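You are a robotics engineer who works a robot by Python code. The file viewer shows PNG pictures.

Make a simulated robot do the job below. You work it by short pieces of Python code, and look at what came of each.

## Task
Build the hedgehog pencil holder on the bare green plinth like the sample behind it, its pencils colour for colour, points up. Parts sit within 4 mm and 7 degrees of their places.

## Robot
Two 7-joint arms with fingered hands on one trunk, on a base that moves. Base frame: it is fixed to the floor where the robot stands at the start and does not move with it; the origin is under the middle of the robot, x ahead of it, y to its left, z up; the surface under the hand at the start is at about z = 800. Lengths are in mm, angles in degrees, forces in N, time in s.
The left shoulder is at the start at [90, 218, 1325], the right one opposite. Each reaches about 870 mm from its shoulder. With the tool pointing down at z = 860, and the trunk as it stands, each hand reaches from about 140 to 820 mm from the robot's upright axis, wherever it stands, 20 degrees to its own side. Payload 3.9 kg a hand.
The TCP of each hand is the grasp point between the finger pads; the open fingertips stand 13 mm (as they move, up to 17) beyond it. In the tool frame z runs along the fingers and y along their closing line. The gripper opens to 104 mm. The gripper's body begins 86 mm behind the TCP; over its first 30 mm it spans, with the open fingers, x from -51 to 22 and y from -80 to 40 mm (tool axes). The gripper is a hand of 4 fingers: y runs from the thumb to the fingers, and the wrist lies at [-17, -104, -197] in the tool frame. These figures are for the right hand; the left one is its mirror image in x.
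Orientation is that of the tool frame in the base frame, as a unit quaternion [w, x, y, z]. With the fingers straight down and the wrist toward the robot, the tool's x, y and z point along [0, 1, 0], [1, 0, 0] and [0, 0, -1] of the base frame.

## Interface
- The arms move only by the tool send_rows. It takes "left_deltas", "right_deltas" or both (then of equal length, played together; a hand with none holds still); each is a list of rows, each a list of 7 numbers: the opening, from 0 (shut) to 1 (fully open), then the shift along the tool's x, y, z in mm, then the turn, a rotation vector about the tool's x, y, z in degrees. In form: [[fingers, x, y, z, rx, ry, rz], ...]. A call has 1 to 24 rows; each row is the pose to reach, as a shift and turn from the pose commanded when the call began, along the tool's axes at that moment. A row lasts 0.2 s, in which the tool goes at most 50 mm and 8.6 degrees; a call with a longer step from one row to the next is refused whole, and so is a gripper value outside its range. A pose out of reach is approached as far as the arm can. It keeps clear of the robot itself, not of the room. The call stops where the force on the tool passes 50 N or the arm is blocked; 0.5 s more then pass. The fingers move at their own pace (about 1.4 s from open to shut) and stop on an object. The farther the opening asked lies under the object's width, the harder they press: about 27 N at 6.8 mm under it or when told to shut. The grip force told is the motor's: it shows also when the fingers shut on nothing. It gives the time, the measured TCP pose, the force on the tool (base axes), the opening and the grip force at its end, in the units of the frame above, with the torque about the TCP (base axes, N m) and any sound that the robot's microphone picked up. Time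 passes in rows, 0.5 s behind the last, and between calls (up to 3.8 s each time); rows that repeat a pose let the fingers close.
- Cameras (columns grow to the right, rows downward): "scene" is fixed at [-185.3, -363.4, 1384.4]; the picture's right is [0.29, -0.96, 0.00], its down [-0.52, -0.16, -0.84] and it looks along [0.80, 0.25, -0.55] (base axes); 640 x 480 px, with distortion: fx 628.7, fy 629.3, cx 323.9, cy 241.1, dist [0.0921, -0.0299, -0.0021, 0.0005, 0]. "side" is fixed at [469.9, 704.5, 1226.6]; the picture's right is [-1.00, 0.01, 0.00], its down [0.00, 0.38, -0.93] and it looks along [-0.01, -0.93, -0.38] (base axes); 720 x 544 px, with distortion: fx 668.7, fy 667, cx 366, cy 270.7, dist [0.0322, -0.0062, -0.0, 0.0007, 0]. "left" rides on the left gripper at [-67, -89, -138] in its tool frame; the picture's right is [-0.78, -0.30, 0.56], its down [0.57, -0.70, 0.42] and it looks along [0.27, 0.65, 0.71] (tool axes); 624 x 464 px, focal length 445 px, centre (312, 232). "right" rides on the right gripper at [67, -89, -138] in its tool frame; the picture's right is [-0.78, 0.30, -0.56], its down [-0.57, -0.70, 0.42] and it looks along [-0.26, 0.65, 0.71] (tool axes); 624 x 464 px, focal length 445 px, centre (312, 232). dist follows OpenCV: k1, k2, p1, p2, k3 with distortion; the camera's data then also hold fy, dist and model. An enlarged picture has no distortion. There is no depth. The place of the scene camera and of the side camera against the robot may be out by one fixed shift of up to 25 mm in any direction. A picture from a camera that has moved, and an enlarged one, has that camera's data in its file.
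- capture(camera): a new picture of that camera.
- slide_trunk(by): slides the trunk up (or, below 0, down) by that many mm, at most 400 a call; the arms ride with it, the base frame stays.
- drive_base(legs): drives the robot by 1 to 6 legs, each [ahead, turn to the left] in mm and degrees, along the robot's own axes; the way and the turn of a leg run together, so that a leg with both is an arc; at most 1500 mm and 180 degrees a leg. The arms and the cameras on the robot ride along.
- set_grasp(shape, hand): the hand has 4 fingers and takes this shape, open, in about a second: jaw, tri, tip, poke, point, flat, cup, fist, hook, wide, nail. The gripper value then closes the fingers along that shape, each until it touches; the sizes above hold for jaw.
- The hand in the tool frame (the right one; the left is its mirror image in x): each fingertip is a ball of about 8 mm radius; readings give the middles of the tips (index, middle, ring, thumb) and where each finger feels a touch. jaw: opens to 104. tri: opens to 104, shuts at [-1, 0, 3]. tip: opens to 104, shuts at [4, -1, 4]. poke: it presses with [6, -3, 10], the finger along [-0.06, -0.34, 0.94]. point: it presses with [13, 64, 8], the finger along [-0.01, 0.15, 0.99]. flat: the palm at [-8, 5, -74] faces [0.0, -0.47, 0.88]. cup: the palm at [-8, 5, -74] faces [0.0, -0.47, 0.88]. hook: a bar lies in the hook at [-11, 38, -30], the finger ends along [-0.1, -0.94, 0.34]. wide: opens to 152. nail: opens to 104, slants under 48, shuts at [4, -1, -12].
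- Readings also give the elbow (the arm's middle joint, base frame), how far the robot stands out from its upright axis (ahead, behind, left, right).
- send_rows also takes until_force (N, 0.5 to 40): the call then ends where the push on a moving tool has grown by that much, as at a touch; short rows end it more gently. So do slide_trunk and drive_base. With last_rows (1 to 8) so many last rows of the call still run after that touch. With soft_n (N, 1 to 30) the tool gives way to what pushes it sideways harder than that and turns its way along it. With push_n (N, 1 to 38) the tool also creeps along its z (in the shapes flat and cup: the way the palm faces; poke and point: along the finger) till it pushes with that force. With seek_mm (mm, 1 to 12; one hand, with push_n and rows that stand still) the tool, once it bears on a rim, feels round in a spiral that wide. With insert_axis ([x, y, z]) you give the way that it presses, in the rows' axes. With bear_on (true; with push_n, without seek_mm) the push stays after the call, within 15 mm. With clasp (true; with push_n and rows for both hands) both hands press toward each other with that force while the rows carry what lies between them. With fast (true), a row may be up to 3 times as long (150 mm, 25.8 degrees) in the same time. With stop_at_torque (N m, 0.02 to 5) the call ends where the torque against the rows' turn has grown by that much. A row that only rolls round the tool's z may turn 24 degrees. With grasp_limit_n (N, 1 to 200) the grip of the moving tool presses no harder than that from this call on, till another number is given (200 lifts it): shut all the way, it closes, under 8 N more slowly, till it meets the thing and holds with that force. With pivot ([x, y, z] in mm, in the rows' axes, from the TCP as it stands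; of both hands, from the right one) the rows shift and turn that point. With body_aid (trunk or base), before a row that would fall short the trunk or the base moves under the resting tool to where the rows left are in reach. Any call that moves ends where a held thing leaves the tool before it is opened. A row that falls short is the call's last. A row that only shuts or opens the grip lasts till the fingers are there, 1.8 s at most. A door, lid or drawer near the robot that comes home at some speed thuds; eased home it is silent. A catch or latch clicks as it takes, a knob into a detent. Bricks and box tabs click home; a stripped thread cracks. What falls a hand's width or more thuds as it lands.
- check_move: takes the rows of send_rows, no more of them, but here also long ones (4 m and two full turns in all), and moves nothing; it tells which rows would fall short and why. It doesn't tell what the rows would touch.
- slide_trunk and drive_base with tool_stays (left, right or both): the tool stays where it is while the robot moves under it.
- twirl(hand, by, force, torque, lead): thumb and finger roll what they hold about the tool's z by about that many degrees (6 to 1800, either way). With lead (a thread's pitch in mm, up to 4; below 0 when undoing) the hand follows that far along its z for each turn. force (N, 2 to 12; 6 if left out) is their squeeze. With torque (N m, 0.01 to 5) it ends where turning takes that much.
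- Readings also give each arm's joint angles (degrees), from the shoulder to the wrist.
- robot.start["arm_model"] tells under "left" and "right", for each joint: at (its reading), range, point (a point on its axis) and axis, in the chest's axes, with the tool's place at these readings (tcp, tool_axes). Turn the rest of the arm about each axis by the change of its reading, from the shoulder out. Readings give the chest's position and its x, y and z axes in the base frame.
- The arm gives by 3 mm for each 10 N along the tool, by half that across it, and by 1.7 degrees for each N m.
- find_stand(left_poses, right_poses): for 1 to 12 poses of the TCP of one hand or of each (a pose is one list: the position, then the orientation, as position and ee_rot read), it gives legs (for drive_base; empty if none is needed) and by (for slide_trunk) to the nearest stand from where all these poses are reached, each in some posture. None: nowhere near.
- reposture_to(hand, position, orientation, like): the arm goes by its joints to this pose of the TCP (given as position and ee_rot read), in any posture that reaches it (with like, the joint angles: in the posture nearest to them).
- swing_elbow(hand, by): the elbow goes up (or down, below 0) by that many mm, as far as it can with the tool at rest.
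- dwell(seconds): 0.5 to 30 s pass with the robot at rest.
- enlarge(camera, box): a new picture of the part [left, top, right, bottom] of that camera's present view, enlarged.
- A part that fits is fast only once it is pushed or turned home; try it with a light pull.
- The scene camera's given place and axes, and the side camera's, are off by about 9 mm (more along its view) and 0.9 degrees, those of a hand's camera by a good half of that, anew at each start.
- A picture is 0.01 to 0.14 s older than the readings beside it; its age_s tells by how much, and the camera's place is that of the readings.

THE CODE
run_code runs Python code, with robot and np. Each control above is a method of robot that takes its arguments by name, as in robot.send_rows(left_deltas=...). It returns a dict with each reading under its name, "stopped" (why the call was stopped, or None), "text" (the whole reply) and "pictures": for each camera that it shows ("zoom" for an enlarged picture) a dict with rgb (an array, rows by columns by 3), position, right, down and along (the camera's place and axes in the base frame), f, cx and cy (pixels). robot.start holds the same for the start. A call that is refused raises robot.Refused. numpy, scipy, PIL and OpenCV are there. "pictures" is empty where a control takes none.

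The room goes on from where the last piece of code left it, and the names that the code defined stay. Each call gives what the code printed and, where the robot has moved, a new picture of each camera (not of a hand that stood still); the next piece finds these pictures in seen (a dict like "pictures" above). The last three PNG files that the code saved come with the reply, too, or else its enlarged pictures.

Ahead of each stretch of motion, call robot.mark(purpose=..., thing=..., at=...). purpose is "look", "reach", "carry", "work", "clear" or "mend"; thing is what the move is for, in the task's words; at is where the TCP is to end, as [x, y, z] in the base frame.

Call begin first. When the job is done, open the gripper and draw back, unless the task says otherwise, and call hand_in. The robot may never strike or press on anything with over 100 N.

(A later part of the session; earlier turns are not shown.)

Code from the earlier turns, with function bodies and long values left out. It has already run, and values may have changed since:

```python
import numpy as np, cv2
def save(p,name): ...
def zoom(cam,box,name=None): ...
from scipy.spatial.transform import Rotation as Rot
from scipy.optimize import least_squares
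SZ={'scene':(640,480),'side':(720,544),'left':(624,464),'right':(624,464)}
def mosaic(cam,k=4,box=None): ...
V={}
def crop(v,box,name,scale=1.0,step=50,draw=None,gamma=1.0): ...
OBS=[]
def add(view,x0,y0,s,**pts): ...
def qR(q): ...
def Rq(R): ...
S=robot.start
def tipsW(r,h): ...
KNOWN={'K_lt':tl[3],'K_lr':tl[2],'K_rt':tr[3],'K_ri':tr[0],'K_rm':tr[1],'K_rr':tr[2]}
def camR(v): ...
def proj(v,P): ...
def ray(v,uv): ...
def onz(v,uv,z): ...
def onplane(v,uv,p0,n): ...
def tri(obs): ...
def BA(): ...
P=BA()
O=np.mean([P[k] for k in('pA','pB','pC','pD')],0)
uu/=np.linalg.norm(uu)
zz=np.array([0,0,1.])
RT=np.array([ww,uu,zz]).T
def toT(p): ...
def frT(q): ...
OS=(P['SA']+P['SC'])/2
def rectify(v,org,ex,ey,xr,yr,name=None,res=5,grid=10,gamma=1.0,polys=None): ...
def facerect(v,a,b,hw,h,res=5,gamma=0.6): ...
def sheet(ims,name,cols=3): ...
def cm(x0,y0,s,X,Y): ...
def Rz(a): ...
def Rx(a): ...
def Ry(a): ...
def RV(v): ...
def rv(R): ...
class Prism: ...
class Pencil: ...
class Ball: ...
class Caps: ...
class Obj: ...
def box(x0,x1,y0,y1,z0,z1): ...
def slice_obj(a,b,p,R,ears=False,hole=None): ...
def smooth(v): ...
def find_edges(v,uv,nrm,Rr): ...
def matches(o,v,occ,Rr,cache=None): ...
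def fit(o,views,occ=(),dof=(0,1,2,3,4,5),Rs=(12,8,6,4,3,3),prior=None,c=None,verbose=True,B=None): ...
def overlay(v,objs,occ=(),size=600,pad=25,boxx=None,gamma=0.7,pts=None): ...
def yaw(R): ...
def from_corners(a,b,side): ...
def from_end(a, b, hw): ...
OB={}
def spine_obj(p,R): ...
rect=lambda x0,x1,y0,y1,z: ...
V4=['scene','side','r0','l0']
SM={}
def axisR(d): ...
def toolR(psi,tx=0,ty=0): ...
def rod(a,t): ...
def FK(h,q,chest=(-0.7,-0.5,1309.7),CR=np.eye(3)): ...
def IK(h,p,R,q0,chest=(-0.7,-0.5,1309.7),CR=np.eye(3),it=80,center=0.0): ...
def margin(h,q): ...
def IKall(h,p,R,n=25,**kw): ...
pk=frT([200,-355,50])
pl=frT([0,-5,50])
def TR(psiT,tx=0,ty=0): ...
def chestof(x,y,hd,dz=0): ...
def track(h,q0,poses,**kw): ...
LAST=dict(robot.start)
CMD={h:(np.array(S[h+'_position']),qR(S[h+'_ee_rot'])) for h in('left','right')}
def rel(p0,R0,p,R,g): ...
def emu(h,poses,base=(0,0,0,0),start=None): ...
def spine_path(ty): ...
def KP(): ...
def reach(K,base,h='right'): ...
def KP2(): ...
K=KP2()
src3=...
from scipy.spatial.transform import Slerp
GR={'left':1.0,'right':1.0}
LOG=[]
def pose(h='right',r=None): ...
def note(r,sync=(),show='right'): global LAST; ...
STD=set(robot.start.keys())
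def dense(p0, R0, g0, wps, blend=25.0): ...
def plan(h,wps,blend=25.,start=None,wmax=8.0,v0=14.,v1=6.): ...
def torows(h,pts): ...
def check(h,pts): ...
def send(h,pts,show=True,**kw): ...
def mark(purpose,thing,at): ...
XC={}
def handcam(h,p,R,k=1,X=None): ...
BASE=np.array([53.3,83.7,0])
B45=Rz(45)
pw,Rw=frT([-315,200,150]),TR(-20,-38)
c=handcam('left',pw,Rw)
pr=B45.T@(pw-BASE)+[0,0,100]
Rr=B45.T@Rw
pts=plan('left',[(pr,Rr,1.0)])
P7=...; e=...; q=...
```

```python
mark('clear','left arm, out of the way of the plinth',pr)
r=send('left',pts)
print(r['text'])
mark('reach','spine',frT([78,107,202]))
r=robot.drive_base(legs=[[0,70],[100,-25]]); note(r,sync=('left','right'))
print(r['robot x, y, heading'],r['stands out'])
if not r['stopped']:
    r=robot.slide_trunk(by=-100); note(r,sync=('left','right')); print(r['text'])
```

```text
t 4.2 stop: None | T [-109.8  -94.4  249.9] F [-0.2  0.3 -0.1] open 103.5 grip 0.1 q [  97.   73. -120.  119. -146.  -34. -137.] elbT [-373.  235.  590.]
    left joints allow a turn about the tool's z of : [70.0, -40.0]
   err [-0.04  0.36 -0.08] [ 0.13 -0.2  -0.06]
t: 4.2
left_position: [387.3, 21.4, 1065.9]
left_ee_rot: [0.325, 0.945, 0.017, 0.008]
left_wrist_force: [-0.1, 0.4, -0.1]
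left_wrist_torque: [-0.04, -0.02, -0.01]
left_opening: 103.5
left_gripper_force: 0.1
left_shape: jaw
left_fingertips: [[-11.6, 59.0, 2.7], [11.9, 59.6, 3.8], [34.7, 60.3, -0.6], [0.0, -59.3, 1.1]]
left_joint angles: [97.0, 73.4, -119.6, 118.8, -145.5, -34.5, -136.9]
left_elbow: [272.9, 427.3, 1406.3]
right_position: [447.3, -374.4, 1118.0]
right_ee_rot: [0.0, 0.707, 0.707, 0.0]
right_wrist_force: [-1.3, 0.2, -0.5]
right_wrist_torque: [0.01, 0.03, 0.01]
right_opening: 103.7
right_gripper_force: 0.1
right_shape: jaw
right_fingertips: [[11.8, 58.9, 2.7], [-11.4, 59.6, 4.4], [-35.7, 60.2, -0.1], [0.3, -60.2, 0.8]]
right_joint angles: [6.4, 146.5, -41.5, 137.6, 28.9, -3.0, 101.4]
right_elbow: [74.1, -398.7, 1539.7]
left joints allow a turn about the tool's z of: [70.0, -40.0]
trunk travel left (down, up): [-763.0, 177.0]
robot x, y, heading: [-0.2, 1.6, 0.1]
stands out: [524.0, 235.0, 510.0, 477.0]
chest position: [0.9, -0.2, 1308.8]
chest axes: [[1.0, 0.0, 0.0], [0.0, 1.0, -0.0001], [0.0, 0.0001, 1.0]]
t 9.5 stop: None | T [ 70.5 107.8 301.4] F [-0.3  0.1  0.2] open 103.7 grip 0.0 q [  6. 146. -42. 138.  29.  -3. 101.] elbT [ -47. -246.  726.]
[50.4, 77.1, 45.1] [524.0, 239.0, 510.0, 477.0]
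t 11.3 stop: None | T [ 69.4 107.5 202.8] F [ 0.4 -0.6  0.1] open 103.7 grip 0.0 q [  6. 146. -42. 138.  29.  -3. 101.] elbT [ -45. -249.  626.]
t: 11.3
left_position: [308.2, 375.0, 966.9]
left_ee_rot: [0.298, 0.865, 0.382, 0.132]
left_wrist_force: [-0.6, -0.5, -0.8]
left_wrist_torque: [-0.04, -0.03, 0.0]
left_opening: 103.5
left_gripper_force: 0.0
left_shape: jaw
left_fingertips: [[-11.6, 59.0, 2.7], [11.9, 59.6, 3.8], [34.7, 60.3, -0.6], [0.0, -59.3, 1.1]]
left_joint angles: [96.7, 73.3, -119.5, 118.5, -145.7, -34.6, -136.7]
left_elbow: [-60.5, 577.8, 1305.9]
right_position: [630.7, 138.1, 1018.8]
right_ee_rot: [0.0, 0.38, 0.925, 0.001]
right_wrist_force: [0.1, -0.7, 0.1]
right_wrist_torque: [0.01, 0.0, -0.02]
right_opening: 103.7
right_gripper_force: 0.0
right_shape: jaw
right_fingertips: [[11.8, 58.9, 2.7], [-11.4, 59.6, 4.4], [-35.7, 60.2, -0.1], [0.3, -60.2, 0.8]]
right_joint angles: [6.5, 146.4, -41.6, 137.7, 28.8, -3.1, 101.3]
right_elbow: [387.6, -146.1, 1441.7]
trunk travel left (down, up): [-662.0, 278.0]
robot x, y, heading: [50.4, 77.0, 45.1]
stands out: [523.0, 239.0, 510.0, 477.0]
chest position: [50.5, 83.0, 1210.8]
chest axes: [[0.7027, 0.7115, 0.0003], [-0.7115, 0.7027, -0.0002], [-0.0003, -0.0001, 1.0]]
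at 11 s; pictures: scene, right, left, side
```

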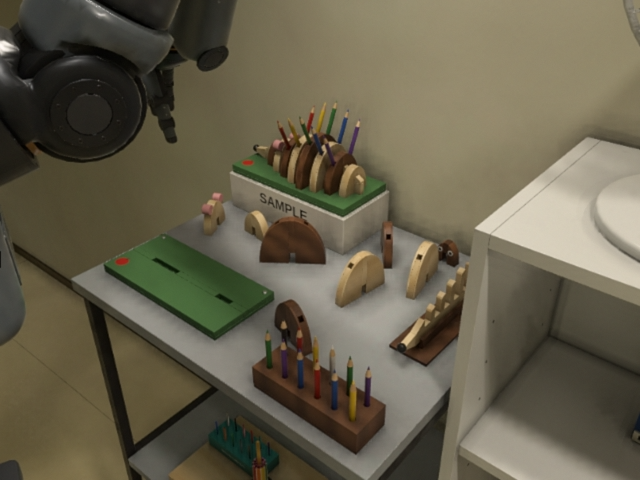

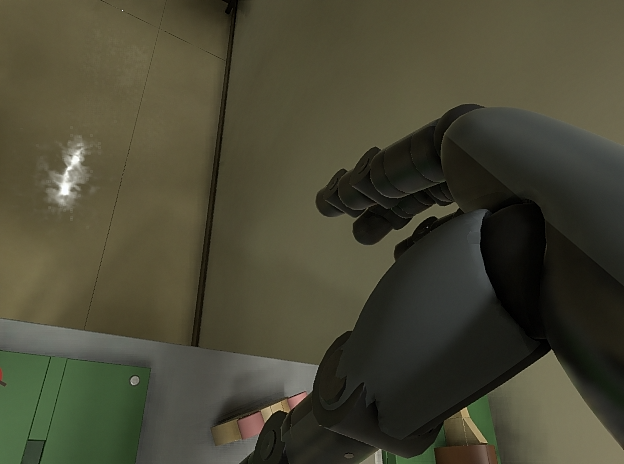

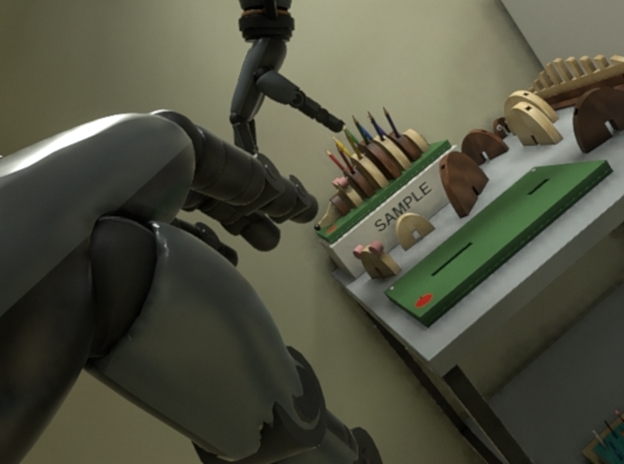

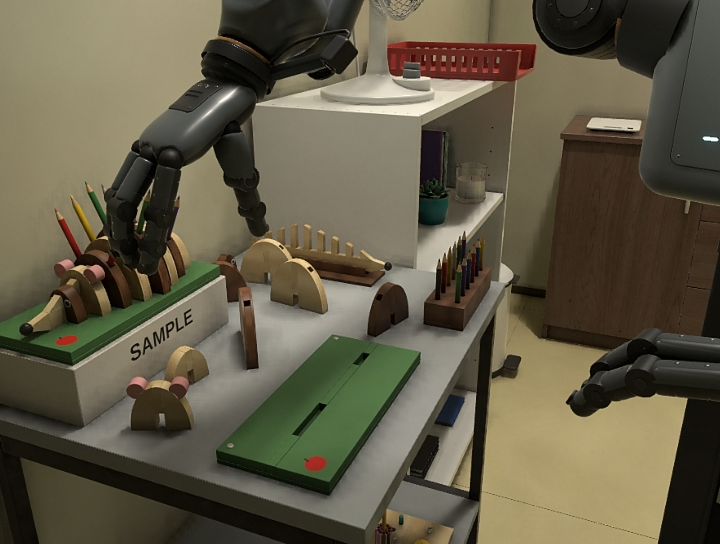

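```python
src4=r'''
def setpose(v):
    cam=v['cam']
    if cam in('scene','side'): v['p']=V[cam]['p'].copy(); v['R']=V[cam]['R'].copy()
    else:
        p,R=pose(cam); v['tcp']=(p,R); c=handcam(cam,p,R); v['p']=c['p']; v['R']=c['R']
        if cam=='left' and LCAM.get('tcp') is not None:
            p0,R0=LCAM['tcp']; v['R']=LCAM['R'].copy(); v['p']=LCAM['p']+(p-p0)
    return v
LCAM={}
def rawcam(cam):
    if cam in('scene','side'):
        v=V[cam]; return dict(p=v['p'],R=v['R'],f=v['f']/4,cx=(v['cx']+0.5)/4-0.5,cy=(v['cy']+0.5)/4-0.5)
    v=setpose(dict(cam=cam)); v.update(f=445.1,cx=312.,cy=232.); return v
def look(cam,pts,k=4,pad=12):
    uv=proj(rawcam(cam),np.array(pts)); W,H=SZ[cam]
    b=[max(0,uv[:,0].min()-pad),max(0,uv[:,1].min()-pad),min(W,uv[:,0].max()+pad),min(H,uv[:,1].max()+pad)]
    tw,th=W/k,H/k
    if b[2]-b[0]<tw: c=(b[0]+b[2])/2; b[0]=min(max(0,c-tw/2),W-tw); b[2]=b[0]+tw
    if b[3]-b[1]<th: c=(b[1]+b[3])/2; b[1]=min(max(0,c-th/2),H-th); b[3]=b[1]+th
    return setpose(mosaic(cam,k,b))
def fitcam(v,objs,occ=(),Rs=(20,12,8,5,4,3,3),prior=(5,1.0),dof=(0,1,2,3,4,5),verbose=True):
    objs=list(objs); p00,R00=v['p'].copy(),v['R'].copy(); dof=list(dof)
    for it,Rr in enumerate(Rs):
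        if it%3==0: ch=[o.samples(v,list(occ)+objs) for o in objs]
        M=[(o,m) for o,k in zip(objs,ch) for m in [matches(o,v,occ,Rr,k)] if m is not None]
        Pw=np.concatenate([o.W(m[0]) for o,m in M]); U=np.concatenate([m[1] for o,m in M]); N=np.concatenate([m[2] for o,m in M]); w=np.concatenate([m[3] for o,m in M])
        p0,R0=v['p'].copy(),v['R'].copy()
        def st(x):
            y=np.zeros(6); y[dof]=x; v['p']=p0+y[:3]; v['R']=RV(y[3:]/10)@R0
        def res(x):
            st(x); return np.r_[((proj(v,Pw)-U)*N).sum(1)*np.sqrt(w),(v['p']-p00)/prior[0],rv(v['R']@R00.T)/prior[1]]
        s=least_squares(res,np.zeros(len(dof)),loss='cauchy',f_scale=max(0.6,Rr/5)); st(s.x)
    e=np.abs(((proj(v,Pw)-U)*N).sum(1)); ok=(e<1)&(w>0.2); v['obs']=(Pw[ok],U[ok],N[ok],w[ok])
    if verbose: print('cam',v.get('cam'),'inl %d/%d'%(ok.sum(),len(e)),'dp',((v['p']-p00)@RT).round(2),'dR',(rv(v['R']@R00.T)@RT).round(2))
'''
open('lib4.py','w').write(src4); exec(src4)
for h,k in(('left','l0'),('right','r0')):
    p,R=pose(h,robot.start); XC[h]=(R.T@(V[k]['p']-p),R.T@V[k]['R'])
XC0={h:(R.T@(V[k]['p0']-p),R.T@V[k]['R0']) for h,k in(('left','l0'),('right','r0')) for p,R in [pose(h,robot.start)]}
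V['l1']=setpose(mosaic('left',4,[200,0,624,380]))
V['side1']=setpose(mosaic('side',4,[60,0,420,300]))
V['r1']=setpose(mosaic('right',4,[0,330,520,464]))
crop('l1',[800,0,2496,1500],'a.png',0.8,100,gamma=0.7)
crop('side1',[300,0,1600,1200],'b.png',0.8,100,gamma=0.6)
print(proj('l1',[P['pA'],P['pB'],P['pC'],P['pD'],P['SA'],P['nose']]))
print(proj('r1',[P['pB'],P['scr1'],P['s1a'],P['s1b']]))
crop('r1',[0,1300,2080,1856],'c.png',0.8,100,gamma=0.7)
```

```text
[[1687.31 1270.27]
 [1539.32 1169.55]
 [2141.15  665.43]
 [2436.57  636.06]
 [1309.45  949.14]
 [2592.83  233.15]]
[[ 607.72 1462.51]
 [ 544.63 1509.57]
 [ 189.18 1749.3 ]
 [ 117.82 1748.57]]
at 11 s; pictures: a.png, b.png, c.png
```

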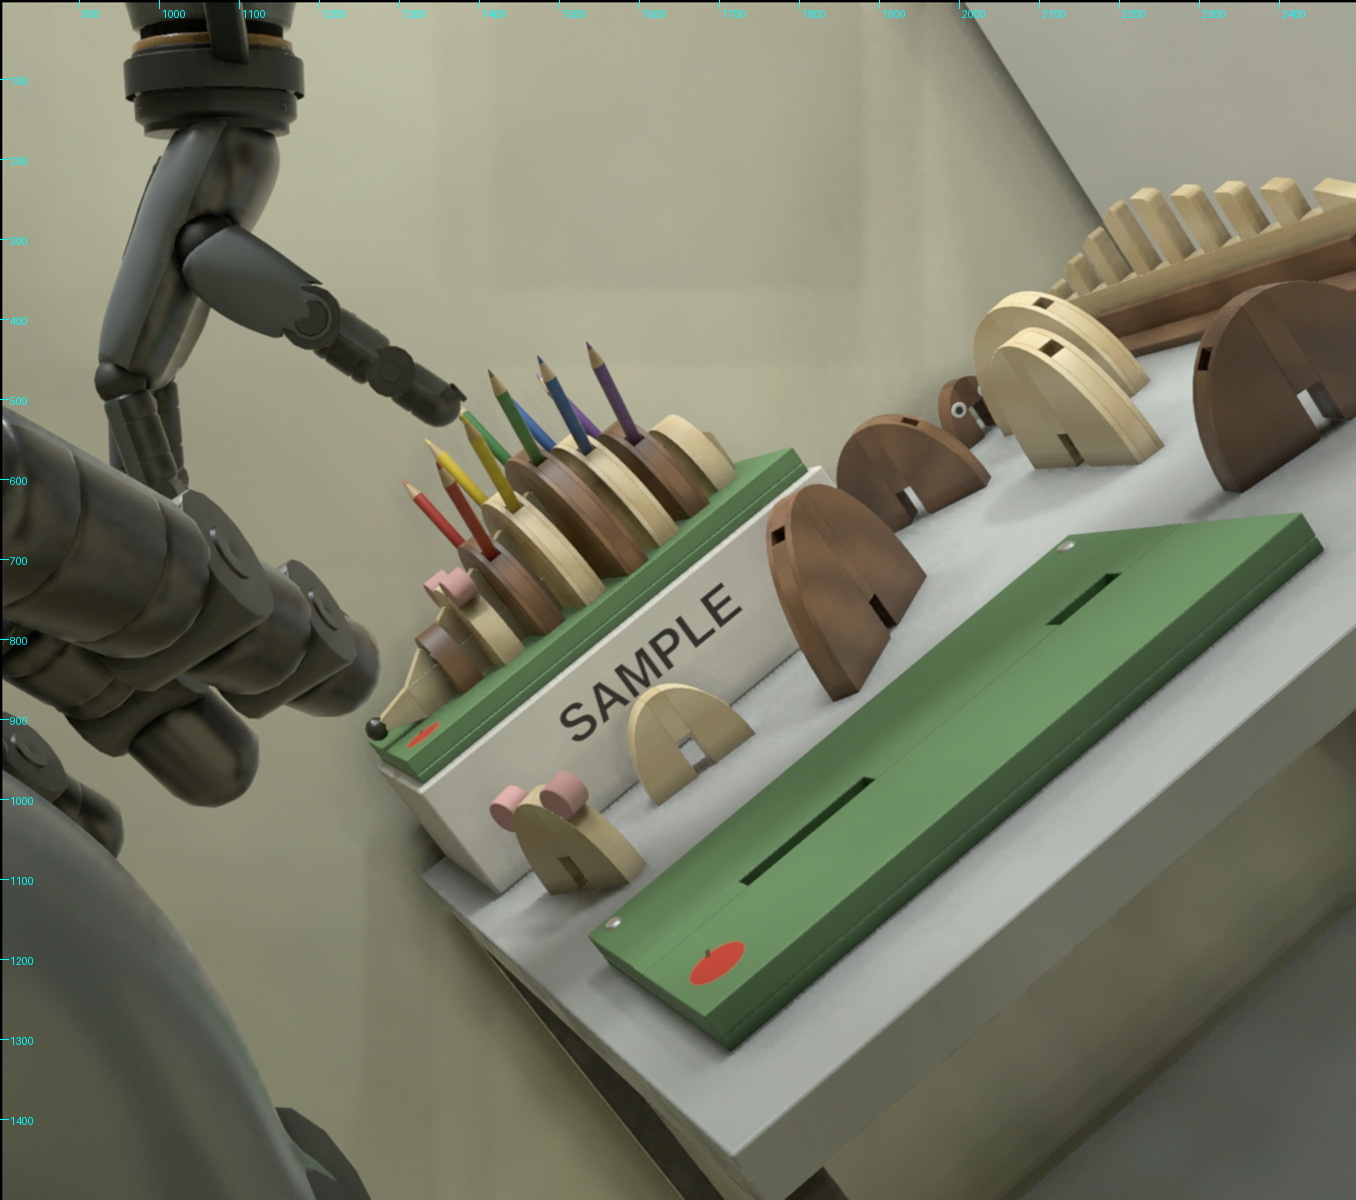

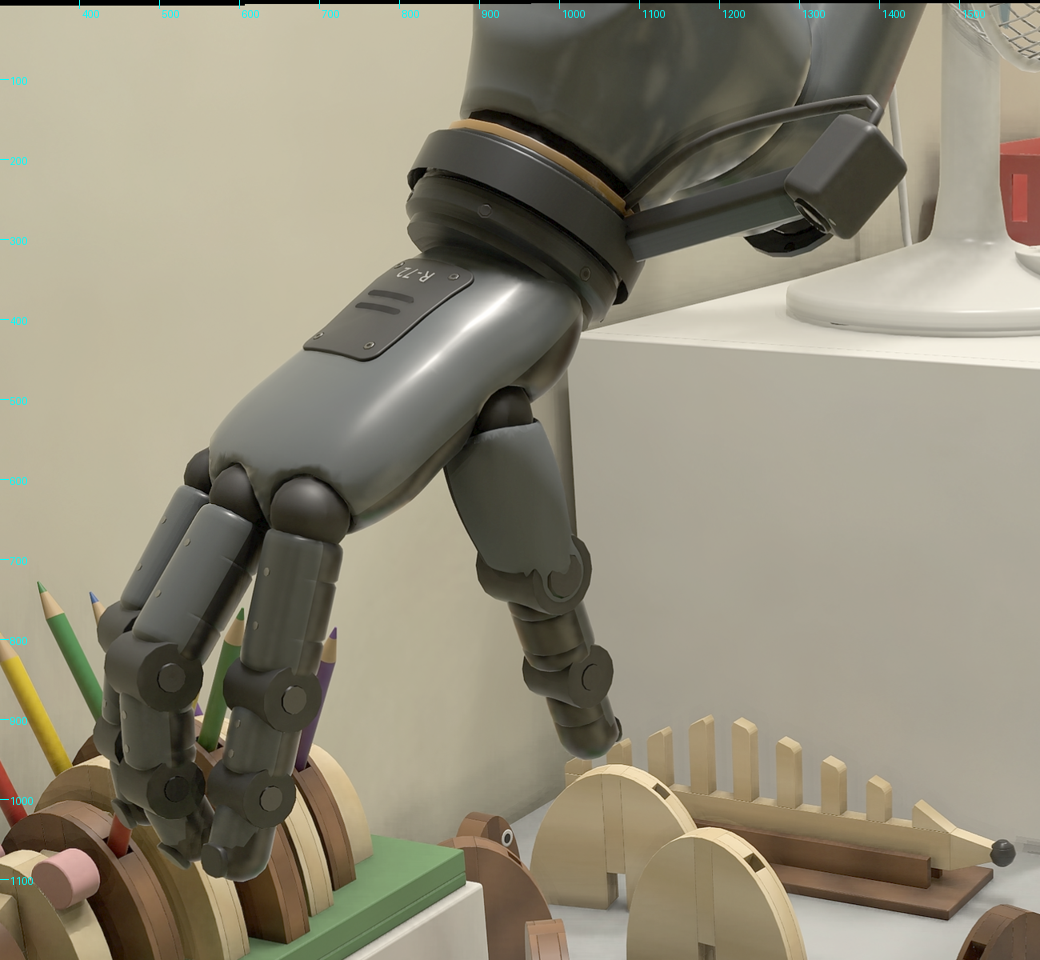

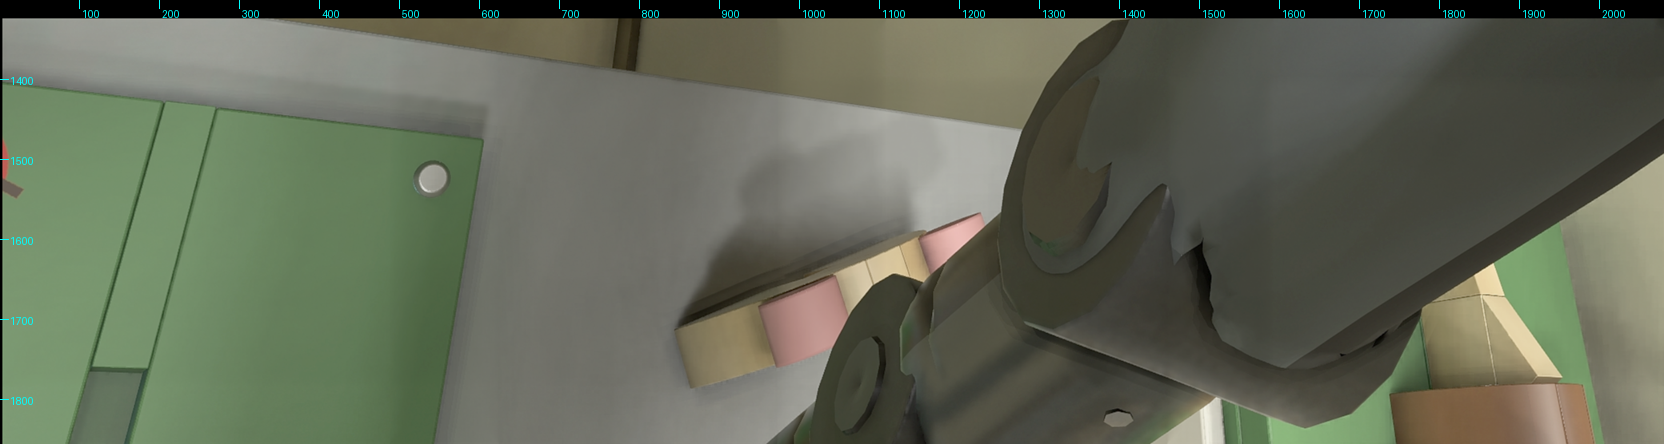

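```python
src5=r'''
from scipy.spatial import cKDTree
FB=[((11,28,-80),(45,26,17),1),((-12,32,-83),(50,29,17),1),((-34,29,-78),(46,28,17),1),((0,-28,-98),(48,32,22),-1)]
def chain(base,L,sg,tip):
    base=np.array(base,float); tip=np.array(tip,float); d=tip-base; D=np.linalg.norm(d); e=d/D
    n=np.array([0,sg,0.])-e*e[1]*sg; n/=np.linalg.norm(n)
    for a in np.radians(np.arange(0,110,1.)):
        an=np.cumsum([0,-a,-0.7*a]); P2=np.cumsum(np.c_[np.cos(an),np.sin(an)]*np.array(L)[:,None],0)
        if np.linalg.norm(P2[-1])<=D: break
    t=-np.arctan2(P2[-1,1],P2[-1,0]); P2=P2@np.array([[np.cos(t),np.sin(t)],[-np.sin(t),np.cos(t)]])*D/np.linalg.norm(P2[-1])
    return [base]+[base+e*x+n*y for x,y in P2]
def handcaps(tips,h='right'):
    sx=1 if h=='right' else -1; m=np.array([sx,1,1.]); C=[]
    for i,(b,L,sg) in enumerate(FB):
        c=chain(b,L,sg,np.array(tips[i])*m); rr=(10,9,8) if i<3 else (14,10,8.3)
        C+=[(c[j]*m,c[j+1]*m,rr[j],'imrt'[i]+str(j)) for j in range(3)]
    for x in(8,-12,-34): C.append((np.array([x,26,-84.])*m,np.array([-17+(x+12)*0.5,-36,-126.])*m,17,'palm'))
    C.append((np.array([-17,-62,-145.])*m,np.array([-17,-104,-197.])*m,42,'wrist'))
    C.append((np.array([67,-89,-138.])*m,np.array([72,-102,-153.])*m,19,'cam'))
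    C.append((np.array([67,-95,-145.])*m,np.array([10,-55,-135.])*m,9,'brk'))
    return C
def handobj(h='right',grow=1.5):
    p,R=pose(h); return Obj([Caps(a,b,r+grow) for a,b,r,n in handcaps(LAST[h+'_fingertips'],h) if n not in('cam','brk','wrist')],p,R,rad=260)
GX=dict(p=np.zeros(3),R=np.eye(3))      # robot frame -> vision frame, about O
def G_(p,R=None):
    q=O+GX['R']@(np.asarray(p)-O)+GX['p']; return q if R is None else (q,GX['R']@R)
def rawpose(h='right',r=None):
    r=r or LAST; return np.array(r[h+'_position'],float),qR(r[h+'_ee_rot'])
def pose(h='right',r=None): return G_(*rawpose(h,r))
HV=[]; TIPOBS=[]
def addview(v,raw):
    Pw,U,N,w=v['obs']; i=np.random.RandomState(0).permutation(len(w))[:250]
    HV.append(dict(cam=v['cam'],raw=raw,f=v['f'],cx=v['cx'],cy=v['cy'],obs=(Pw[i],U[i],N[i],w[i]),k=v['f']/445.1))
def calib(verbose=True):
    n=len(HV)
    def st(x):
        GX['p']=x[:3].copy(); GX['R']=RV(x[3:6]/10)
        for j,h in enumerate(('right','left')): y=x[6+6*j:12+6*j]; XC[h]=(XC0[h][0]+y[:3],RV(y[3:]/10)@XC0[h][1])
    def res(x):
        st(x); r=[x[:3]/10,x[3:6]/5,x[6:9]/3.5,x[9:12]/3.5,x[12:15]/3.5,x[15:18]/3.5]
        for i,v in enumerate(HV):
            y=x[18+6*i:24+6*i]; p,R=G_(*v['raw']); c=handcam(v['cam'],p+y[:3],RV(y[3:]/10)@R); c.update(f=v['f'],cx=v['cx'],cy=v['cy'])
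            Pw,U,N,w=v['obs']; r+=[((proj(c,Pw)-U)*N).sum(1)*np.sqrt(w)/1.5,y[:3]/0.3,y[3:]/0.8]
        for v,uv,pt in TIPOBS: r.append((proj(v,G_(pt))-uv)/2.5)
        return np.concatenate(r)
    s=least_squares(res,np.zeros(18+6*n),loss='soft_l1',f_scale=1.5); st(s.x)
    if verbose:
        cov=np.sqrt(np.diag(np.linalg.inv(s.jac.T@s.jac)))
        print('G',s.x[:6].round(2),'+-',cov[:6].round(2)); print('Xr',s.x[6:12].round(2),'+-',cov[6:12].round(2)); print('Xl',s.x[12:18].round(2))
        print(s.x[18:].reshape(-1,6).round(2)[-8:]); print('tips',[(proj(v,G_(pt))-uv).round(0).tolist() for v,uv,pt in TIPOBS])
'''
open('lib5.py','w').write(src5); exec(src5)
for v,n,uv in OBS:
    if n in KNOWN: TIPOBS.append((V[v],uv,KNOWN[n]))
tr1=tipsW(LAST,'right')
TIPOBS+=[(V['side'],np.array(cm(300,0,0.8,588,728)),tr1[3]),(V['side'],np.array(cm(300,0,0.8,241,850)),tr1[0])]
SMo=[o for k,o in SM.items() if k!='sp']
OB['BX']=Obj([box(-64,64,-134,134,-85.5,-16)],OS,RT)
OB['SPL'].p=OS+[0,0,0.8]; 
STAT=lambda ex=():[o for k,o in OB.items() if k not in('SH','CR','BX','BL') and k not in ex]+SMo
def OCC(hands=('right','left')): return list(OB.values())+SMo+[handobj(h) for h in hands]
fit(OB['SPL'],V4,OCC(()),dof=(0,1,2,5),Rs=(5,4,3)); print((OB['SPL'].p-OS)@RT)
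fitcam(V['l1'],STAT(),OCC()); fitcam(V['r1'],[OB['PL'],OB['E'],SM['s0']],OCC(),Rs=(25,20,14,10,6,4,3))
for k,h in(('r0','right'),('l0','left')):
    fitcam(V[k],STAT(),OCC(()),Rs=(4,3,3)); addview(V[k],rawpose(h,robot.start))
addview(V['l1'],rawpose('left')); addview(V['r1'],rawpose('right'))
LCAM.update(tcp=rawpose('left'),p=V['l1']['p'].copy(),R=V['l1']['R'].copy())
calib()
sheet([overlay('l1',STAT(),OCC(),900),overlay('r1',[OB['PL'],OB['E'],SM['s0']],OCC(),900)],'a.png',2)
```

```text
fit inliers ['387/634', '374/578', '147/322', '300/569']
[0.08 0.06 0.39]
cam left inl 4589/6108 dp [-2.26 -0.36 -1.41] dR [-0.1  -0.14 -0.  ]
cam right inl 281/431 dp [-2.24  1.95 -1.51] dR [ 0.06 -0.43  0.11]
cam right inl 1667/2276 dp [-0.05 -0.53  0.04] dR [ 0.07 -0.01  0.02]
cam left inl 2709/3760 dp [-0.71 -0.17 -0.17] dR [ 0.01 -0.1   0.01]
G [-0.26  0.54  0.06 -0.19 -0.32  0.17] +- [0.39 0.46 0.3  0.43 0.69 0.49]
Xr [-2.2   2.75  1.17  1.1   2.65  0.33] +- [0.59 0.62 0.49 0.93 0.99 0.84]
Xl [ 3.55  8.41  2.57 -2.66 -2.71 -4.65]
[[-0.37 -0.44  0.17  1.01  0.63 -0.71]
 [ 0.6   0.11 -0.1   0.3  -0.    0.13]
 [-0.37  0.15 -0.15 -0.35  0.2  -0.23]
 [ 0.    1.38 -0.18 -0.1  -1.04  0.68]]
tips [[3.0, 2.0], [0.0, -1.0], [-1.0, -4.0], [-4.0, -0.0], [-4.0, -3.0], [-2.0, 6.0], [-2.0, 1.0], [4.0, 3.0], [-0.0, 1.0]]
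at 11 s; pictures: a.png
```

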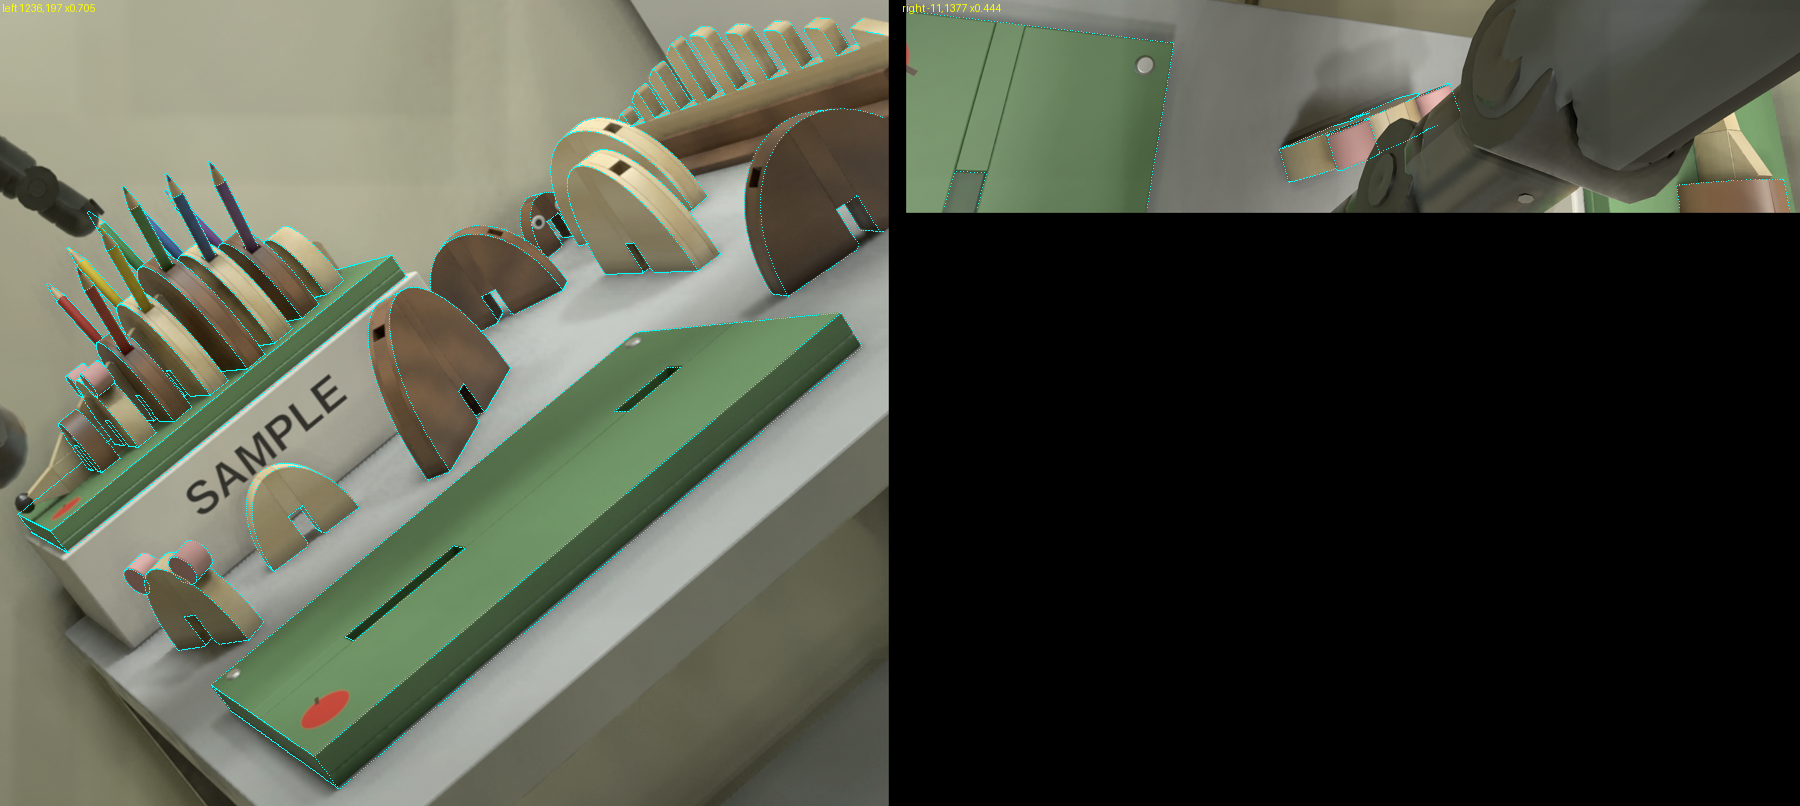

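```python
src6=r'''
def cloud(o):
    if not hasattr(o,'cl'):
        pts=[]
        for pt in o.parts:
            if isinstance(pt,Prism):
                mn,mx=pt.poly.min(0),pt.poly.max(0); st=1.5 if (mx-mn).prod()<20000 else 3
                g=np.stack(np.meshgrid(np.arange(mn[0],mx[0],st),np.arange(mn[1],mx[1],st)),-1).reshape(-1,2)
                Q=np.zeros((len(g),3)); Q[:,pt.ax[0]]=g[:,0]; Q[:,pt.ax[1]]=g[:,1]; Q[:,pt.ax[2]]=(pt.lo+pt.hi)/2; Q=Q[pt.inside(Q)]
                for c in(pt.lo,pt.hi): q=Q.copy(); q[:,pt.ax[2]]=c; pts.append(q)
                for a,b in zip(pt.poly,np.roll(pt.poly,-1,0)):
                    for t in np.arange(0,1,st/max(st,np.linalg.norm(b-a))): pts.append(np.array([pt.to3(a+(b-a)*t,c) for c in np.linspace(pt.lo,pt.hi,int((pt.hi-pt.lo)/st)+2)]))
            elif isinstance(pt,Pencil):
                for z in np.arange(0,pt.L+0.1,1.0): a=np.arange(0,6.28,0.52); pts.append(np.c_[pt.rad(z)*np.cos(a),pt.rad(z)*np.sin(a),0*a+z])
            elif isinstance(pt,Ball):
                d=np.random.RandomState(0).randn(200,3); pts.append(pt.c+pt.r*d/np.linalg.norm(d,axis=1)[:,None])
        o.cl=np.concatenate(pts); o.kd=cKDTree(o.cl)
    return o.cl
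def dbox(Q,lo,hi):
    d=np.maximum(np.array(lo)-Q,Q-np.array(hi)); return np.linalg.norm(np.maximum(d,0),axis=1)+np.minimum(d.max(1),0)
def scenedist(Pw,ex=()):
    Q=toT(Pw); D={'wall':364-Q[:,0],'shelf':dbox(Q,(53,-1200,-816),(366,-437,235)),'table':dbox(Q,(-106,-425,-816),(355,155,-15.5)),
       'fan':np.minimum(dbox(Q,(85,-700,235),(290,-495,290)),dbox(Q,(100,-740,370),(300,-455,700))),'lefthand':np.linalg.norm(Q-[-300,200,190],axis=1)-75}
    for k,o in list(OB.items())+[('SM_'+k,o) for k,o in SM.items()]:
        if k in ex or k=='SH': continue
        L=o.L(Pw); near=np.linalg.norm(L,axis=1)<o.rad+90
        if near.any():
            cloud(o); d=np.full(len(L),999.); d[near]=o.kd.query(L[near])[0]; d[o.inside(Pw)]*=-1; D[k]=d
    return D
def spheres(C):
    Pn=[];r=[];nm=[]
    for a,b,rr,n in C:
        for t in np.linspace(0,1,max(2,int(np.linalg.norm(b-a)/(rr*0.4))+1)): Pn.append(a+(b-a)*t); r.append(rr); nm.append(n)
    return np.array(Pn),np.array(r),nm
TIPS={'jaw':(np.array([[12,59,3],[-11,60,4],[-35,60,0],[0,-60,1.]]),np.array([[7,8,4],[-11,8,4],[-30,8,0],[0,-9,3.]])),
      'tri':(np.array([[12,59,3],[-11,60,4],[-35,60,0],[0,-60,1.]]),np.array([[7,8,4],[-11,8,4],[-35,60,0],[0,-9,3.]])),
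      'tip':(np.array([[12,59,3],[-11,52,4],[-35,52,0],[0,-60,1.]]),np.array([[7,8,4],[-11,52,4],[-35,52,0],[0,-9,3.]]))}
SHAPE=['jaw']
def tipsat(g,shape=None):
    a,b=TIPS[shape or SHAPE[0]]; return b+(a-b)*g
def chestkw():
    c,R=G_(np.array(LAST['chest position']),np.array(LAST['chest axes']).T); return dict(chest=c,CR=R)
def armcaps(P7): return [(P7[1],P7[3],58,'upper'),(P7[3],P7[5],48,'fore'),(P7[3],P7[3]+0.01,62,'elbow')]
def clearance(pts,ex=(),held=None,q0=None,shape=None,thr=15,sub=2,arm=True,show=True):
    best={}; q=np.array(q0 if q0 is not None else LAST['right_joint angles']); kw=chestkw(); prev=None; mm=999
    for i,(p,R,g) in enumerate(pts):
        Pn,r,nm=spheres(handcaps(tipsat(g,shape)))
        poses=[(p,R)] if prev is None else [(prev[0]+(p-prev[0])*t,prev[1]@RV(t*rv(prev[1].T@R))) for t in np.arange(1,sub+1)/sub]; prev=(p,R)
        for j,(p_,R_) in enumerate(poses):
            W_=Pn@R_.T+p_; rr=r; nn=list(nm)
            if held is not None:
                c=cloud(OB[held[0]])[::5]; W_=np.r_[W_,(c@held[2].T+held[1])@R_.T+p_]; rr=np.r_[rr,np.zeros(len(c))]; nn+=['HELD']*len(c)
            if arm and j==len(poses)-1:
                q,e,P7=IK('right',p,R,q,**kw); mm=min(mm,margin('right',q) if e<2 else -1); A,ra,na=spheres(armcaps(P7)); W_=np.r_[W_,A]; rr=np.r_[rr,ra]; nn+=na
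            for k,d in scenedist(W_,tuple(ex)+((held[0],) if held else ())).items():
                d=d-rr; a=d.argmin()
                if d[a]<best.get(k,(thr,))[0]: best[k]=(round(float(d[a]),1),nn[a],i)
    if show: print('clear:',sorted([(v[0],k,v[1],v[2]) for k,v in best.items()])[:9],('margin %.0f q %s elbT %s'%(mm,q.round(0),toT(P7[3]).round(0))) if arm else '')
    return q
'''
open('lib6.py','w').write(src6); exec(src6)
# pencil block and pencils
OB['BL']=Obj([box(-92,-24,-397,-233,-15.5,18.6)],O,RT,rad=450)
PL_=89.
for n in ['n%d'%i for i in range(6)]+['f%d'%i for i in range(6)]: OB[n]=Obj([Pencil(PL_,3.6,15)],P[n]-zz*PL_,RT,rad=100)
print(toT(P['bA']),toT(P['bD']))
CMD['right']=pose('right'); CMD['left']=pose('left')
kw=chestkw(); print(FK('right',LAST['right_joint angles'],**kw)[0]-pose()[0])
So=OB['S']; cl=cloud(So); g=np.stack(np.meshgrid(np.arange(-125,130,.5),np.arange(-10,65,.5)),-1).reshape(-1,2); Q=np.c_[0*g[:,0],g]; print('COM',Q[So.inside(So.W(Q))].mean(0))
for ty in(0,-10):
  for nm,p,R in [('pick',So.W([0,-15.5,50]),TR(-90,0,ty)),('place',frT([0,-15.5,50]),TR(-180,0,ty))]:
    for q,P7 in IKall('right',p,R,**kw)[:4]: print(ty,nm,q.round(0),round(margin('right',q)),toT(P7[3]).round(0))
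wps=[(frT([110,-120,215]),TR(-10),0.7),(frT([195,-335,170]),TR(-85),0.35),(So.W([0,-15.5,95]),TR(-90.6),0.3)]
pts=plan('right',wps); print(len(pts),check('right',pts)); q=clearance(pts,shape='tri',thr=40)
```

```text
[ -86.49 -233.23   18.53] [ -86.17 -397.45   18.58]
[-1.12 -0.23 -0.03]
COM [ 0.   -3.9  15.27]
0 pick [ 49.  18. 113.  93. -81. -69.  55.] 34 [-47.  -9. 222.]
0 pick [  36.   11.  108.  115.  117.   83. -141.] 29 [-84. -50. 167.]
0 pick [  3. 126. -81.  94. -72.  48. -48.] 21 [  22. -278.  541.]
0 pick [139.  89. 127.  91. -55.  35. -55.] 20 [  44. -210.  552.]
0 place [-10. 103. -30. 106. -46.  64.  54.] 38 [  60. -278.  441.]
0 place [ 44. 108. -89. 109. -42.  60.  49.] 35 [  61. -259.  467.]
0 place [-26.  80.   8. 123. 112. -81. -95.] 21 [  38. -329.  352.]
0 place [-52. 127.  -3. 108. -17.  53.  34.] 14 [  46. -204.  519.]
-10 pick [ 45.  22. 110.  85. -85. -78.  54.] 37 [-33. -31. 216.]
-10 pick [  43.   19.  111.  107.  102.   81. -146.] 26 [-45. -32. 205.]
-10 pick [ -2. 125. -70. 107. 105. -55. 141.] 22 [  28. -270.  536.]
-10 pick [143.  94. 128.  82. -52.  48. -67.] 19 [  46. -233.  537.]
-10 place [ 38. 113. -89. 114. -33.  52.  34.] 30 [  50. -276.  485.]
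-10 place [-36.  83.   5. 106. -61.  71.  54.] 30 [  32. -344.  372.]
-10 place [ -34.   68.   18.  126.  106.  -82. -101.] 18 [   4. -365.  313.]
-10 place [  95.    1.  137.  107.  -88. -100.  153.] 10 [-159.  121.  401.]
23 right hand would fall short: row 2, 3, 4, 5, 6, 7, 8, 9, 10, 11, 12, 13, 14, 15, 16, 17, 18, 19, 20, 21, 22, 23 (row 2: joint 2, 4 at its end (1 is at the shoulder); short by 4.0 mm and 1.0 degrees; another posture of the arm reaches the last pose; with body_aid the robot looks for a place from which the rows are in reach)
clear: [(8.7, 'shelf', 'r1', 22), (27.3, 'S', 'i2', 22)] margin -1 q [ 30. 135. -96. 119.  88. -58. 153.] elbT [ -17. -315.  566.]
at 11 s; pictures: scene, side
```

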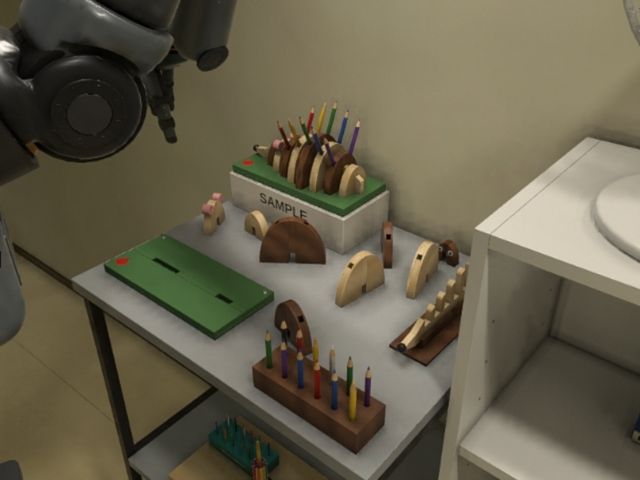

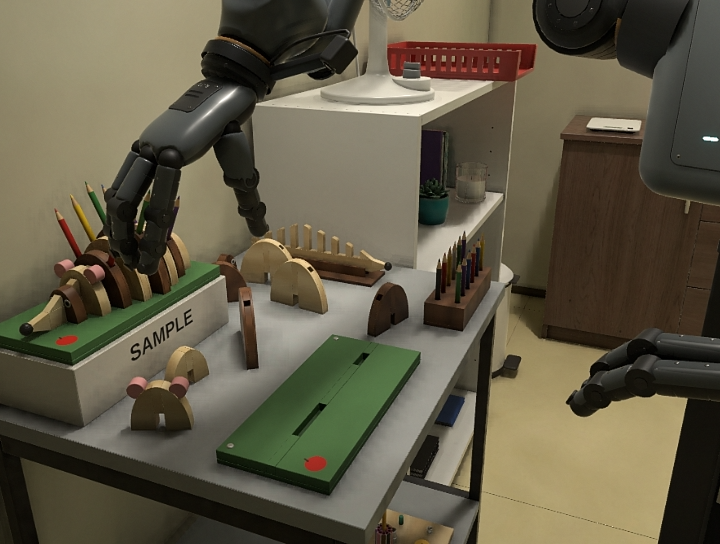

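```python
def jpath(q0,q1,g0,g1,n=40):
    kw=chestkw(); q0=np.array(q0,float); p0,R0=pose(); f0=FK('right',q0,**kw); out=[]
    for t in np.arange(1,n+1)/n:
        p,R,_,_=FK('right',q0+(q1-q0)*t,**kw); out.append((p+(1-t)*(p0-f0[0]),R,g0+(g1-g0)*t))
    return out
hov=So.W([0,-15.5,100])+uu*6; Rh=TR(-90.6)
q1,e,P7=IK('right',hov,Rh,[3,126,-81,94,-72,48,-48],**kw,center=0.3); print(q1.round(0),e,toT(P7[3]))
jp=jpath(LAST['right_joint angles'],q1,1,0.3,10)
for p,R,g in jp: print(toT(p).round(0),(R[:,2]@RT).round(2),round(np.degrees(np.arctan2((R[:,1]@RT)[1],(R[:,1]@RT)[0]))))
jp[-1]=(hov,Rh,0.3)
pts=plan('right',jp); print(len(pts),check('right',pts)); q=clearance(pts,shape='tri',thr=40)
```

```text
[  6. 134. -82.  98. -68.  52. -52.] 0.00028389687643322825 [  -1.74 -274.86  575.12]
[ 95.  87. 193.] [ 0.19 -0.06 -0.98] 86
[122.  61. 181.] [ 0.38 -0.07 -0.92] 104
[148.  31. 168.] [ 0.53 -0.03 -0.85] 121
[171.  -4. 153.] [ 0.63  0.05 -0.77] 140
[191. -44. 138.] [ 0.66  0.16 -0.73] 163
[205. -90. 123.] [ 0.63  0.25 -0.74] -169
[ 214. -143.  108.] [ 0.53  0.31 -0.79] -143
[ 218. -204.   97.] [ 0.38  0.29 -0.88] -121
[ 217. -274.   93.] [ 0.2   0.18 -0.96] -105
[ 211. -349.  100.] [-0.  0. -1.] -91
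30 right hand would fall short: row 13, 14, 15 (row 13: joint 2, 5 at its end (1 is at the shoulder); short by 12.0 mm and 95.0 degrees; another posture of the arm reaches the last pose; with body_aid the robot looks for a place from which the rows are in reach)
clear: [(1.5, 'L1', 'r2', 22), (5.2, 'SM_np_', 't2', 16), (6.3, 'G', 'r2', 18), (12.6, 'SM_nb', 't2', 14), (14.7, 'shelf', 'r1', 29), (23.6, 'S', 'i2', 27), (24.7, 'L2', 'i2', 24), (25.2, 'SM_ng', 't2', 13), (28.1, 'SM_s6', 't2', 18)] margin 1 q [ -1. 135. -78.  98. -65.  49. -54.] elbT [   1. -263.  578.]
at 11 s; pictures: scene, side
```

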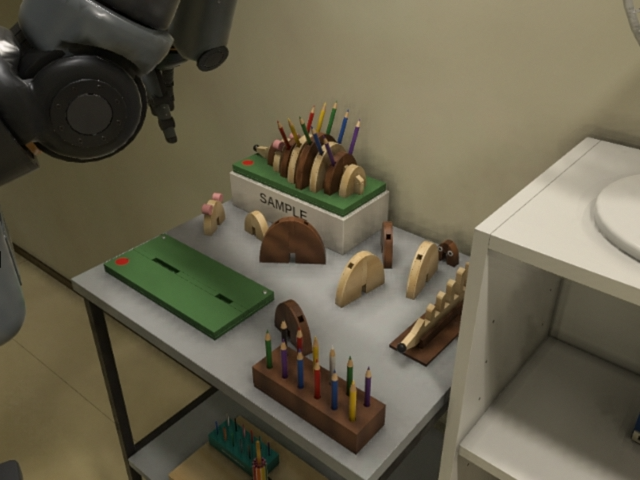

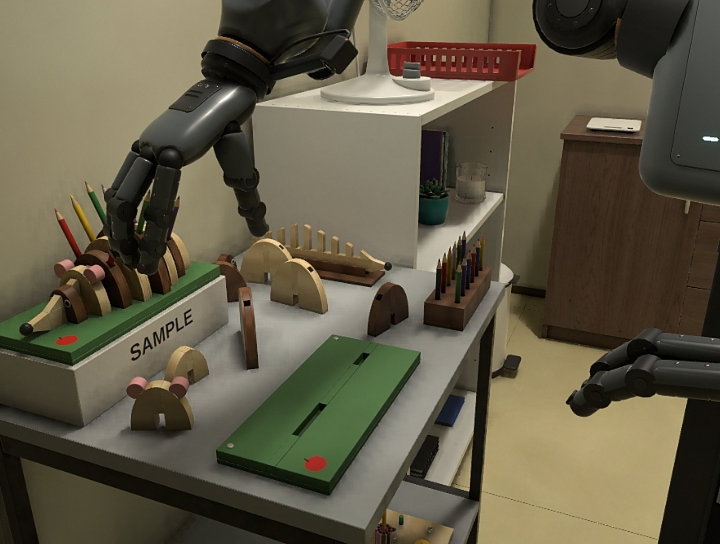

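```python
q0=np.array(LAST['right_joint angles'])
for pT,ps in [((120,-200,190),220),((130,-260,190),245),((100,-150,200),200),((150,-300,190),260)]:
    qa,e,P7=IK('right',frT(pT),TR(ps),[5,128,-70,105,-55,52,0],**kw,center=0.3); print(pT,ps,qa.round(0),round(e,1),toT(P7[3]).round(0))
    jp=jpath(q0,qa,1,1,20); clearance(jp,shape='jaw',thr=60,arm=False); print('  zmin',min(toT(p)[2] for p,_,_ in jp).round(0),'wmax',max(toT(p)[0] for p,_,_ in jp).round(0))
```

```text
(120, -200, 190) 220 [ 25. 138. -74. 105. -50.  88.  -6.] 0.0 [ -25. -301.  585.]
clear: [] 
  zmin 182.0 wmax 120.0
(130, -260, 190) 245 [ 30. 145. -81. 111. -66.  83. -28.] 0.0 [ -56. -317.  601.]
clear: [] 
  zmin 179.0 wmax 131.0
(100, -150, 200) 200 [ 29. 136. -74. 105. -39.  89.  14.] 0.0 [ -18. -304.  575.]
clear: [] 
  zmin 197.0 wmax 100.0
(150, -300, 190) 260 [ 53. 147. -96. 111. -86.  87. -39.] 11.0 [ -69. -368.  564.]
clear: [(60.0, 'SM_nb', 't2', 13)] 
  zmin 182.0 wmax 154.0
at 11 s; pictures: none, as the robot has not moved
```

```python
def swivel(p,R,q,step=12,n=14):
    kw=chestkw(); out=[]; q,e,P7=IK('right',p,R,q,**kw)
    if e>2: return []
    for sg in(1,-1):
        qq=q.copy(); prev=None; seq=[]
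        for i in range(n):
            pp,RR,pts,axs=FK('right',qq,**kw); J=np.r_[np.cross(axs,pp-pts).T/300,axs.T]; nv=np.linalg.svd(J)[2][-1]
            nv=nv*(sg*np.sign(nv[2]) if prev is None else np.sign(nv@prev)); prev=nv
            q2,e,P2=IK('right',p,R,qq+nv*step,**kw)
            if e>2 or margin('right',q2)<1: break
            qq=q2; seq.append((qq,P2))
        out=(seq[::-1]+[(q,P7)]) if sg==1 else out+seq
    return out
def showsw(p,R,q,step=22,n=7):
    for qq,P7 in swivel(p,R,q,step,n):
        A,ra,na=spheres(armcaps(P7)); D=scenedist(A); k=min(D,key=lambda k:(D[k]-ra).min())
        print('  ',qq.round(0),round(margin('right',qq)),toT(P7[3]).round(0),k,round((D[k]-ra).min()))
print('via');showsw(frT((130,-240,165)),TR(235),[25,138,-74,105,-50,88,-6])
print('pick');showsw(So.W([0,-15.5,42]),TR(-90),[3,126,-81,94,-72,48,-48])
print('lift');showsw(So.W([0,-15.5,150]),TR(-90),[3,126,-81,94,-72,48,-48])
print('place');showsw(frT([0,-15.5,42]),TR(-180),[44,108,-89,109,-42,60,49])
```

```text
via
   [  8. 142. -70. 108. -50.  76. -24.] 5 [ -30. -267.  607.] wall 140
   [ 24. 139. -78. 107. -59.  82. -19.] 8 [ -28. -302.  588.] fan 138
   [ 41. 138. -88. 107. -66.  88. -16.] 9 [ -28. -330.  565.] fan 117
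   [ 58. 137. -99. 106. -73.  94. -14.] 10 [ -29. -353.  540.] fan 102
   [  75.  139. -109.  106.  -80.  100.  -12.] 8 [ -31. -373.  510.] fan 93
   [  91.  142. -117.  105.  -88.  108.  -11.] 5 [ -35. -390.  473.] fan 88
pick
   [-63. 144. -46.  98. -18.  26. -77.] 3 [  36. -147.  528.] wall 122
   [-55. 138. -47.  96. -33.  30. -66.] 9 [  37. -176.  536.] wall 122
   [-44. 133. -51.  94. -47.  35. -58.] 14 [  36. -207.  540.] wall 122
   [-30. 129. -58.  94. -58.  40. -52.] 18 [  33. -236.  541.] wall 122
   [-14. 126. -69.  93. -66.  44. -49.] 21 [  29. -259.  539.] wall 122
   [  3. 125. -81.  93. -73.  48. -47.] 22 [  26. -278.  535.] wall 122
   [ 19. 124. -94.  93. -78.  51. -46.] 23 [  21. -294.  531.] fan 117
   [  36.  125. -106.   93.  -83.   55.  -46.] 22 [  16. -310.  525.] fan 106
   [  53.  126. -119.   92.  -89.   59.  -45.] 21 [   9. -327.  516.] fan 95
   [  70.  130. -129.   92.  -95.   64.  -46.] 17 [  -1. -347.  502.] fan 86
   [  85.  135. -137.   91. -103.   71.  -47.] 10 [ -17. -372.  479.] fan 81
   [  99.  144. -140.   91. -114.   79.  -50.] 3 [ -38. -397.  444.] fan 75
lift
   [ -9. 145. -77. 102. -52.  46. -65.] 2 [ -23. -231.  611.] wall 122
   [  6. 142. -83. 101. -64.  53. -60.] 5 [ -29. -269.  606.] wall 122
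   [ 22. 141. -91. 100. -73.  60. -57.] 6 [ -37. -304.  594.] wall 122
   [ 39. 142. -99. 100. -82.  67. -55.] 5 [ -45. -337.  576.] fan 112
   [  56.  143. -106.   99.  -91.   74.  -55.] 4 [ -54. -367.  551.] fan 97
place
   [-21.  66.   4. 102. -80.  92.  68.] 23 [  17. -327.  284.] shelf 64
   [-22.  79.  -4. 102. -69.  81.  65.] 34 [  40. -320.  339.] fan 89
   [-20.  91. -14. 103. -58.  72.  60.] 41 [  54. -303.  389.] fan 97
   [-13.  99. -26. 105. -50.  66.  56.] 39 [  60. -285.  424.] fan 113
   [ -1. 103. -41. 106. -45.  63.  53.] 38 [  62. -272.  443.] fan 125
   [ 14. 105. -57. 107. -43.  61.  51.] 37 [  62. -265.  452.] fan 132
   [ 28. 106. -73. 108. -42.  60.  50.] 36 [  63. -260.  458.] fan 136
   [ 43. 106. -90. 108. -42.  59.  49.] 36 [  63. -256.  463.] fan 140
   [  58.  106. -106.  108.  -42.   59.   48.] 36 [  63. -252.  467.] fan 144
   [  73.  106. -122.  108.  -41.   58.   47.] 25 [  63. -248.  472.] fan 148
   [  88.  105. -138.  108.  -40.   57.   46.] 9 [  63. -243.  478.] fan 153
at 11 s; pictures: none, as the robot has not moved
```

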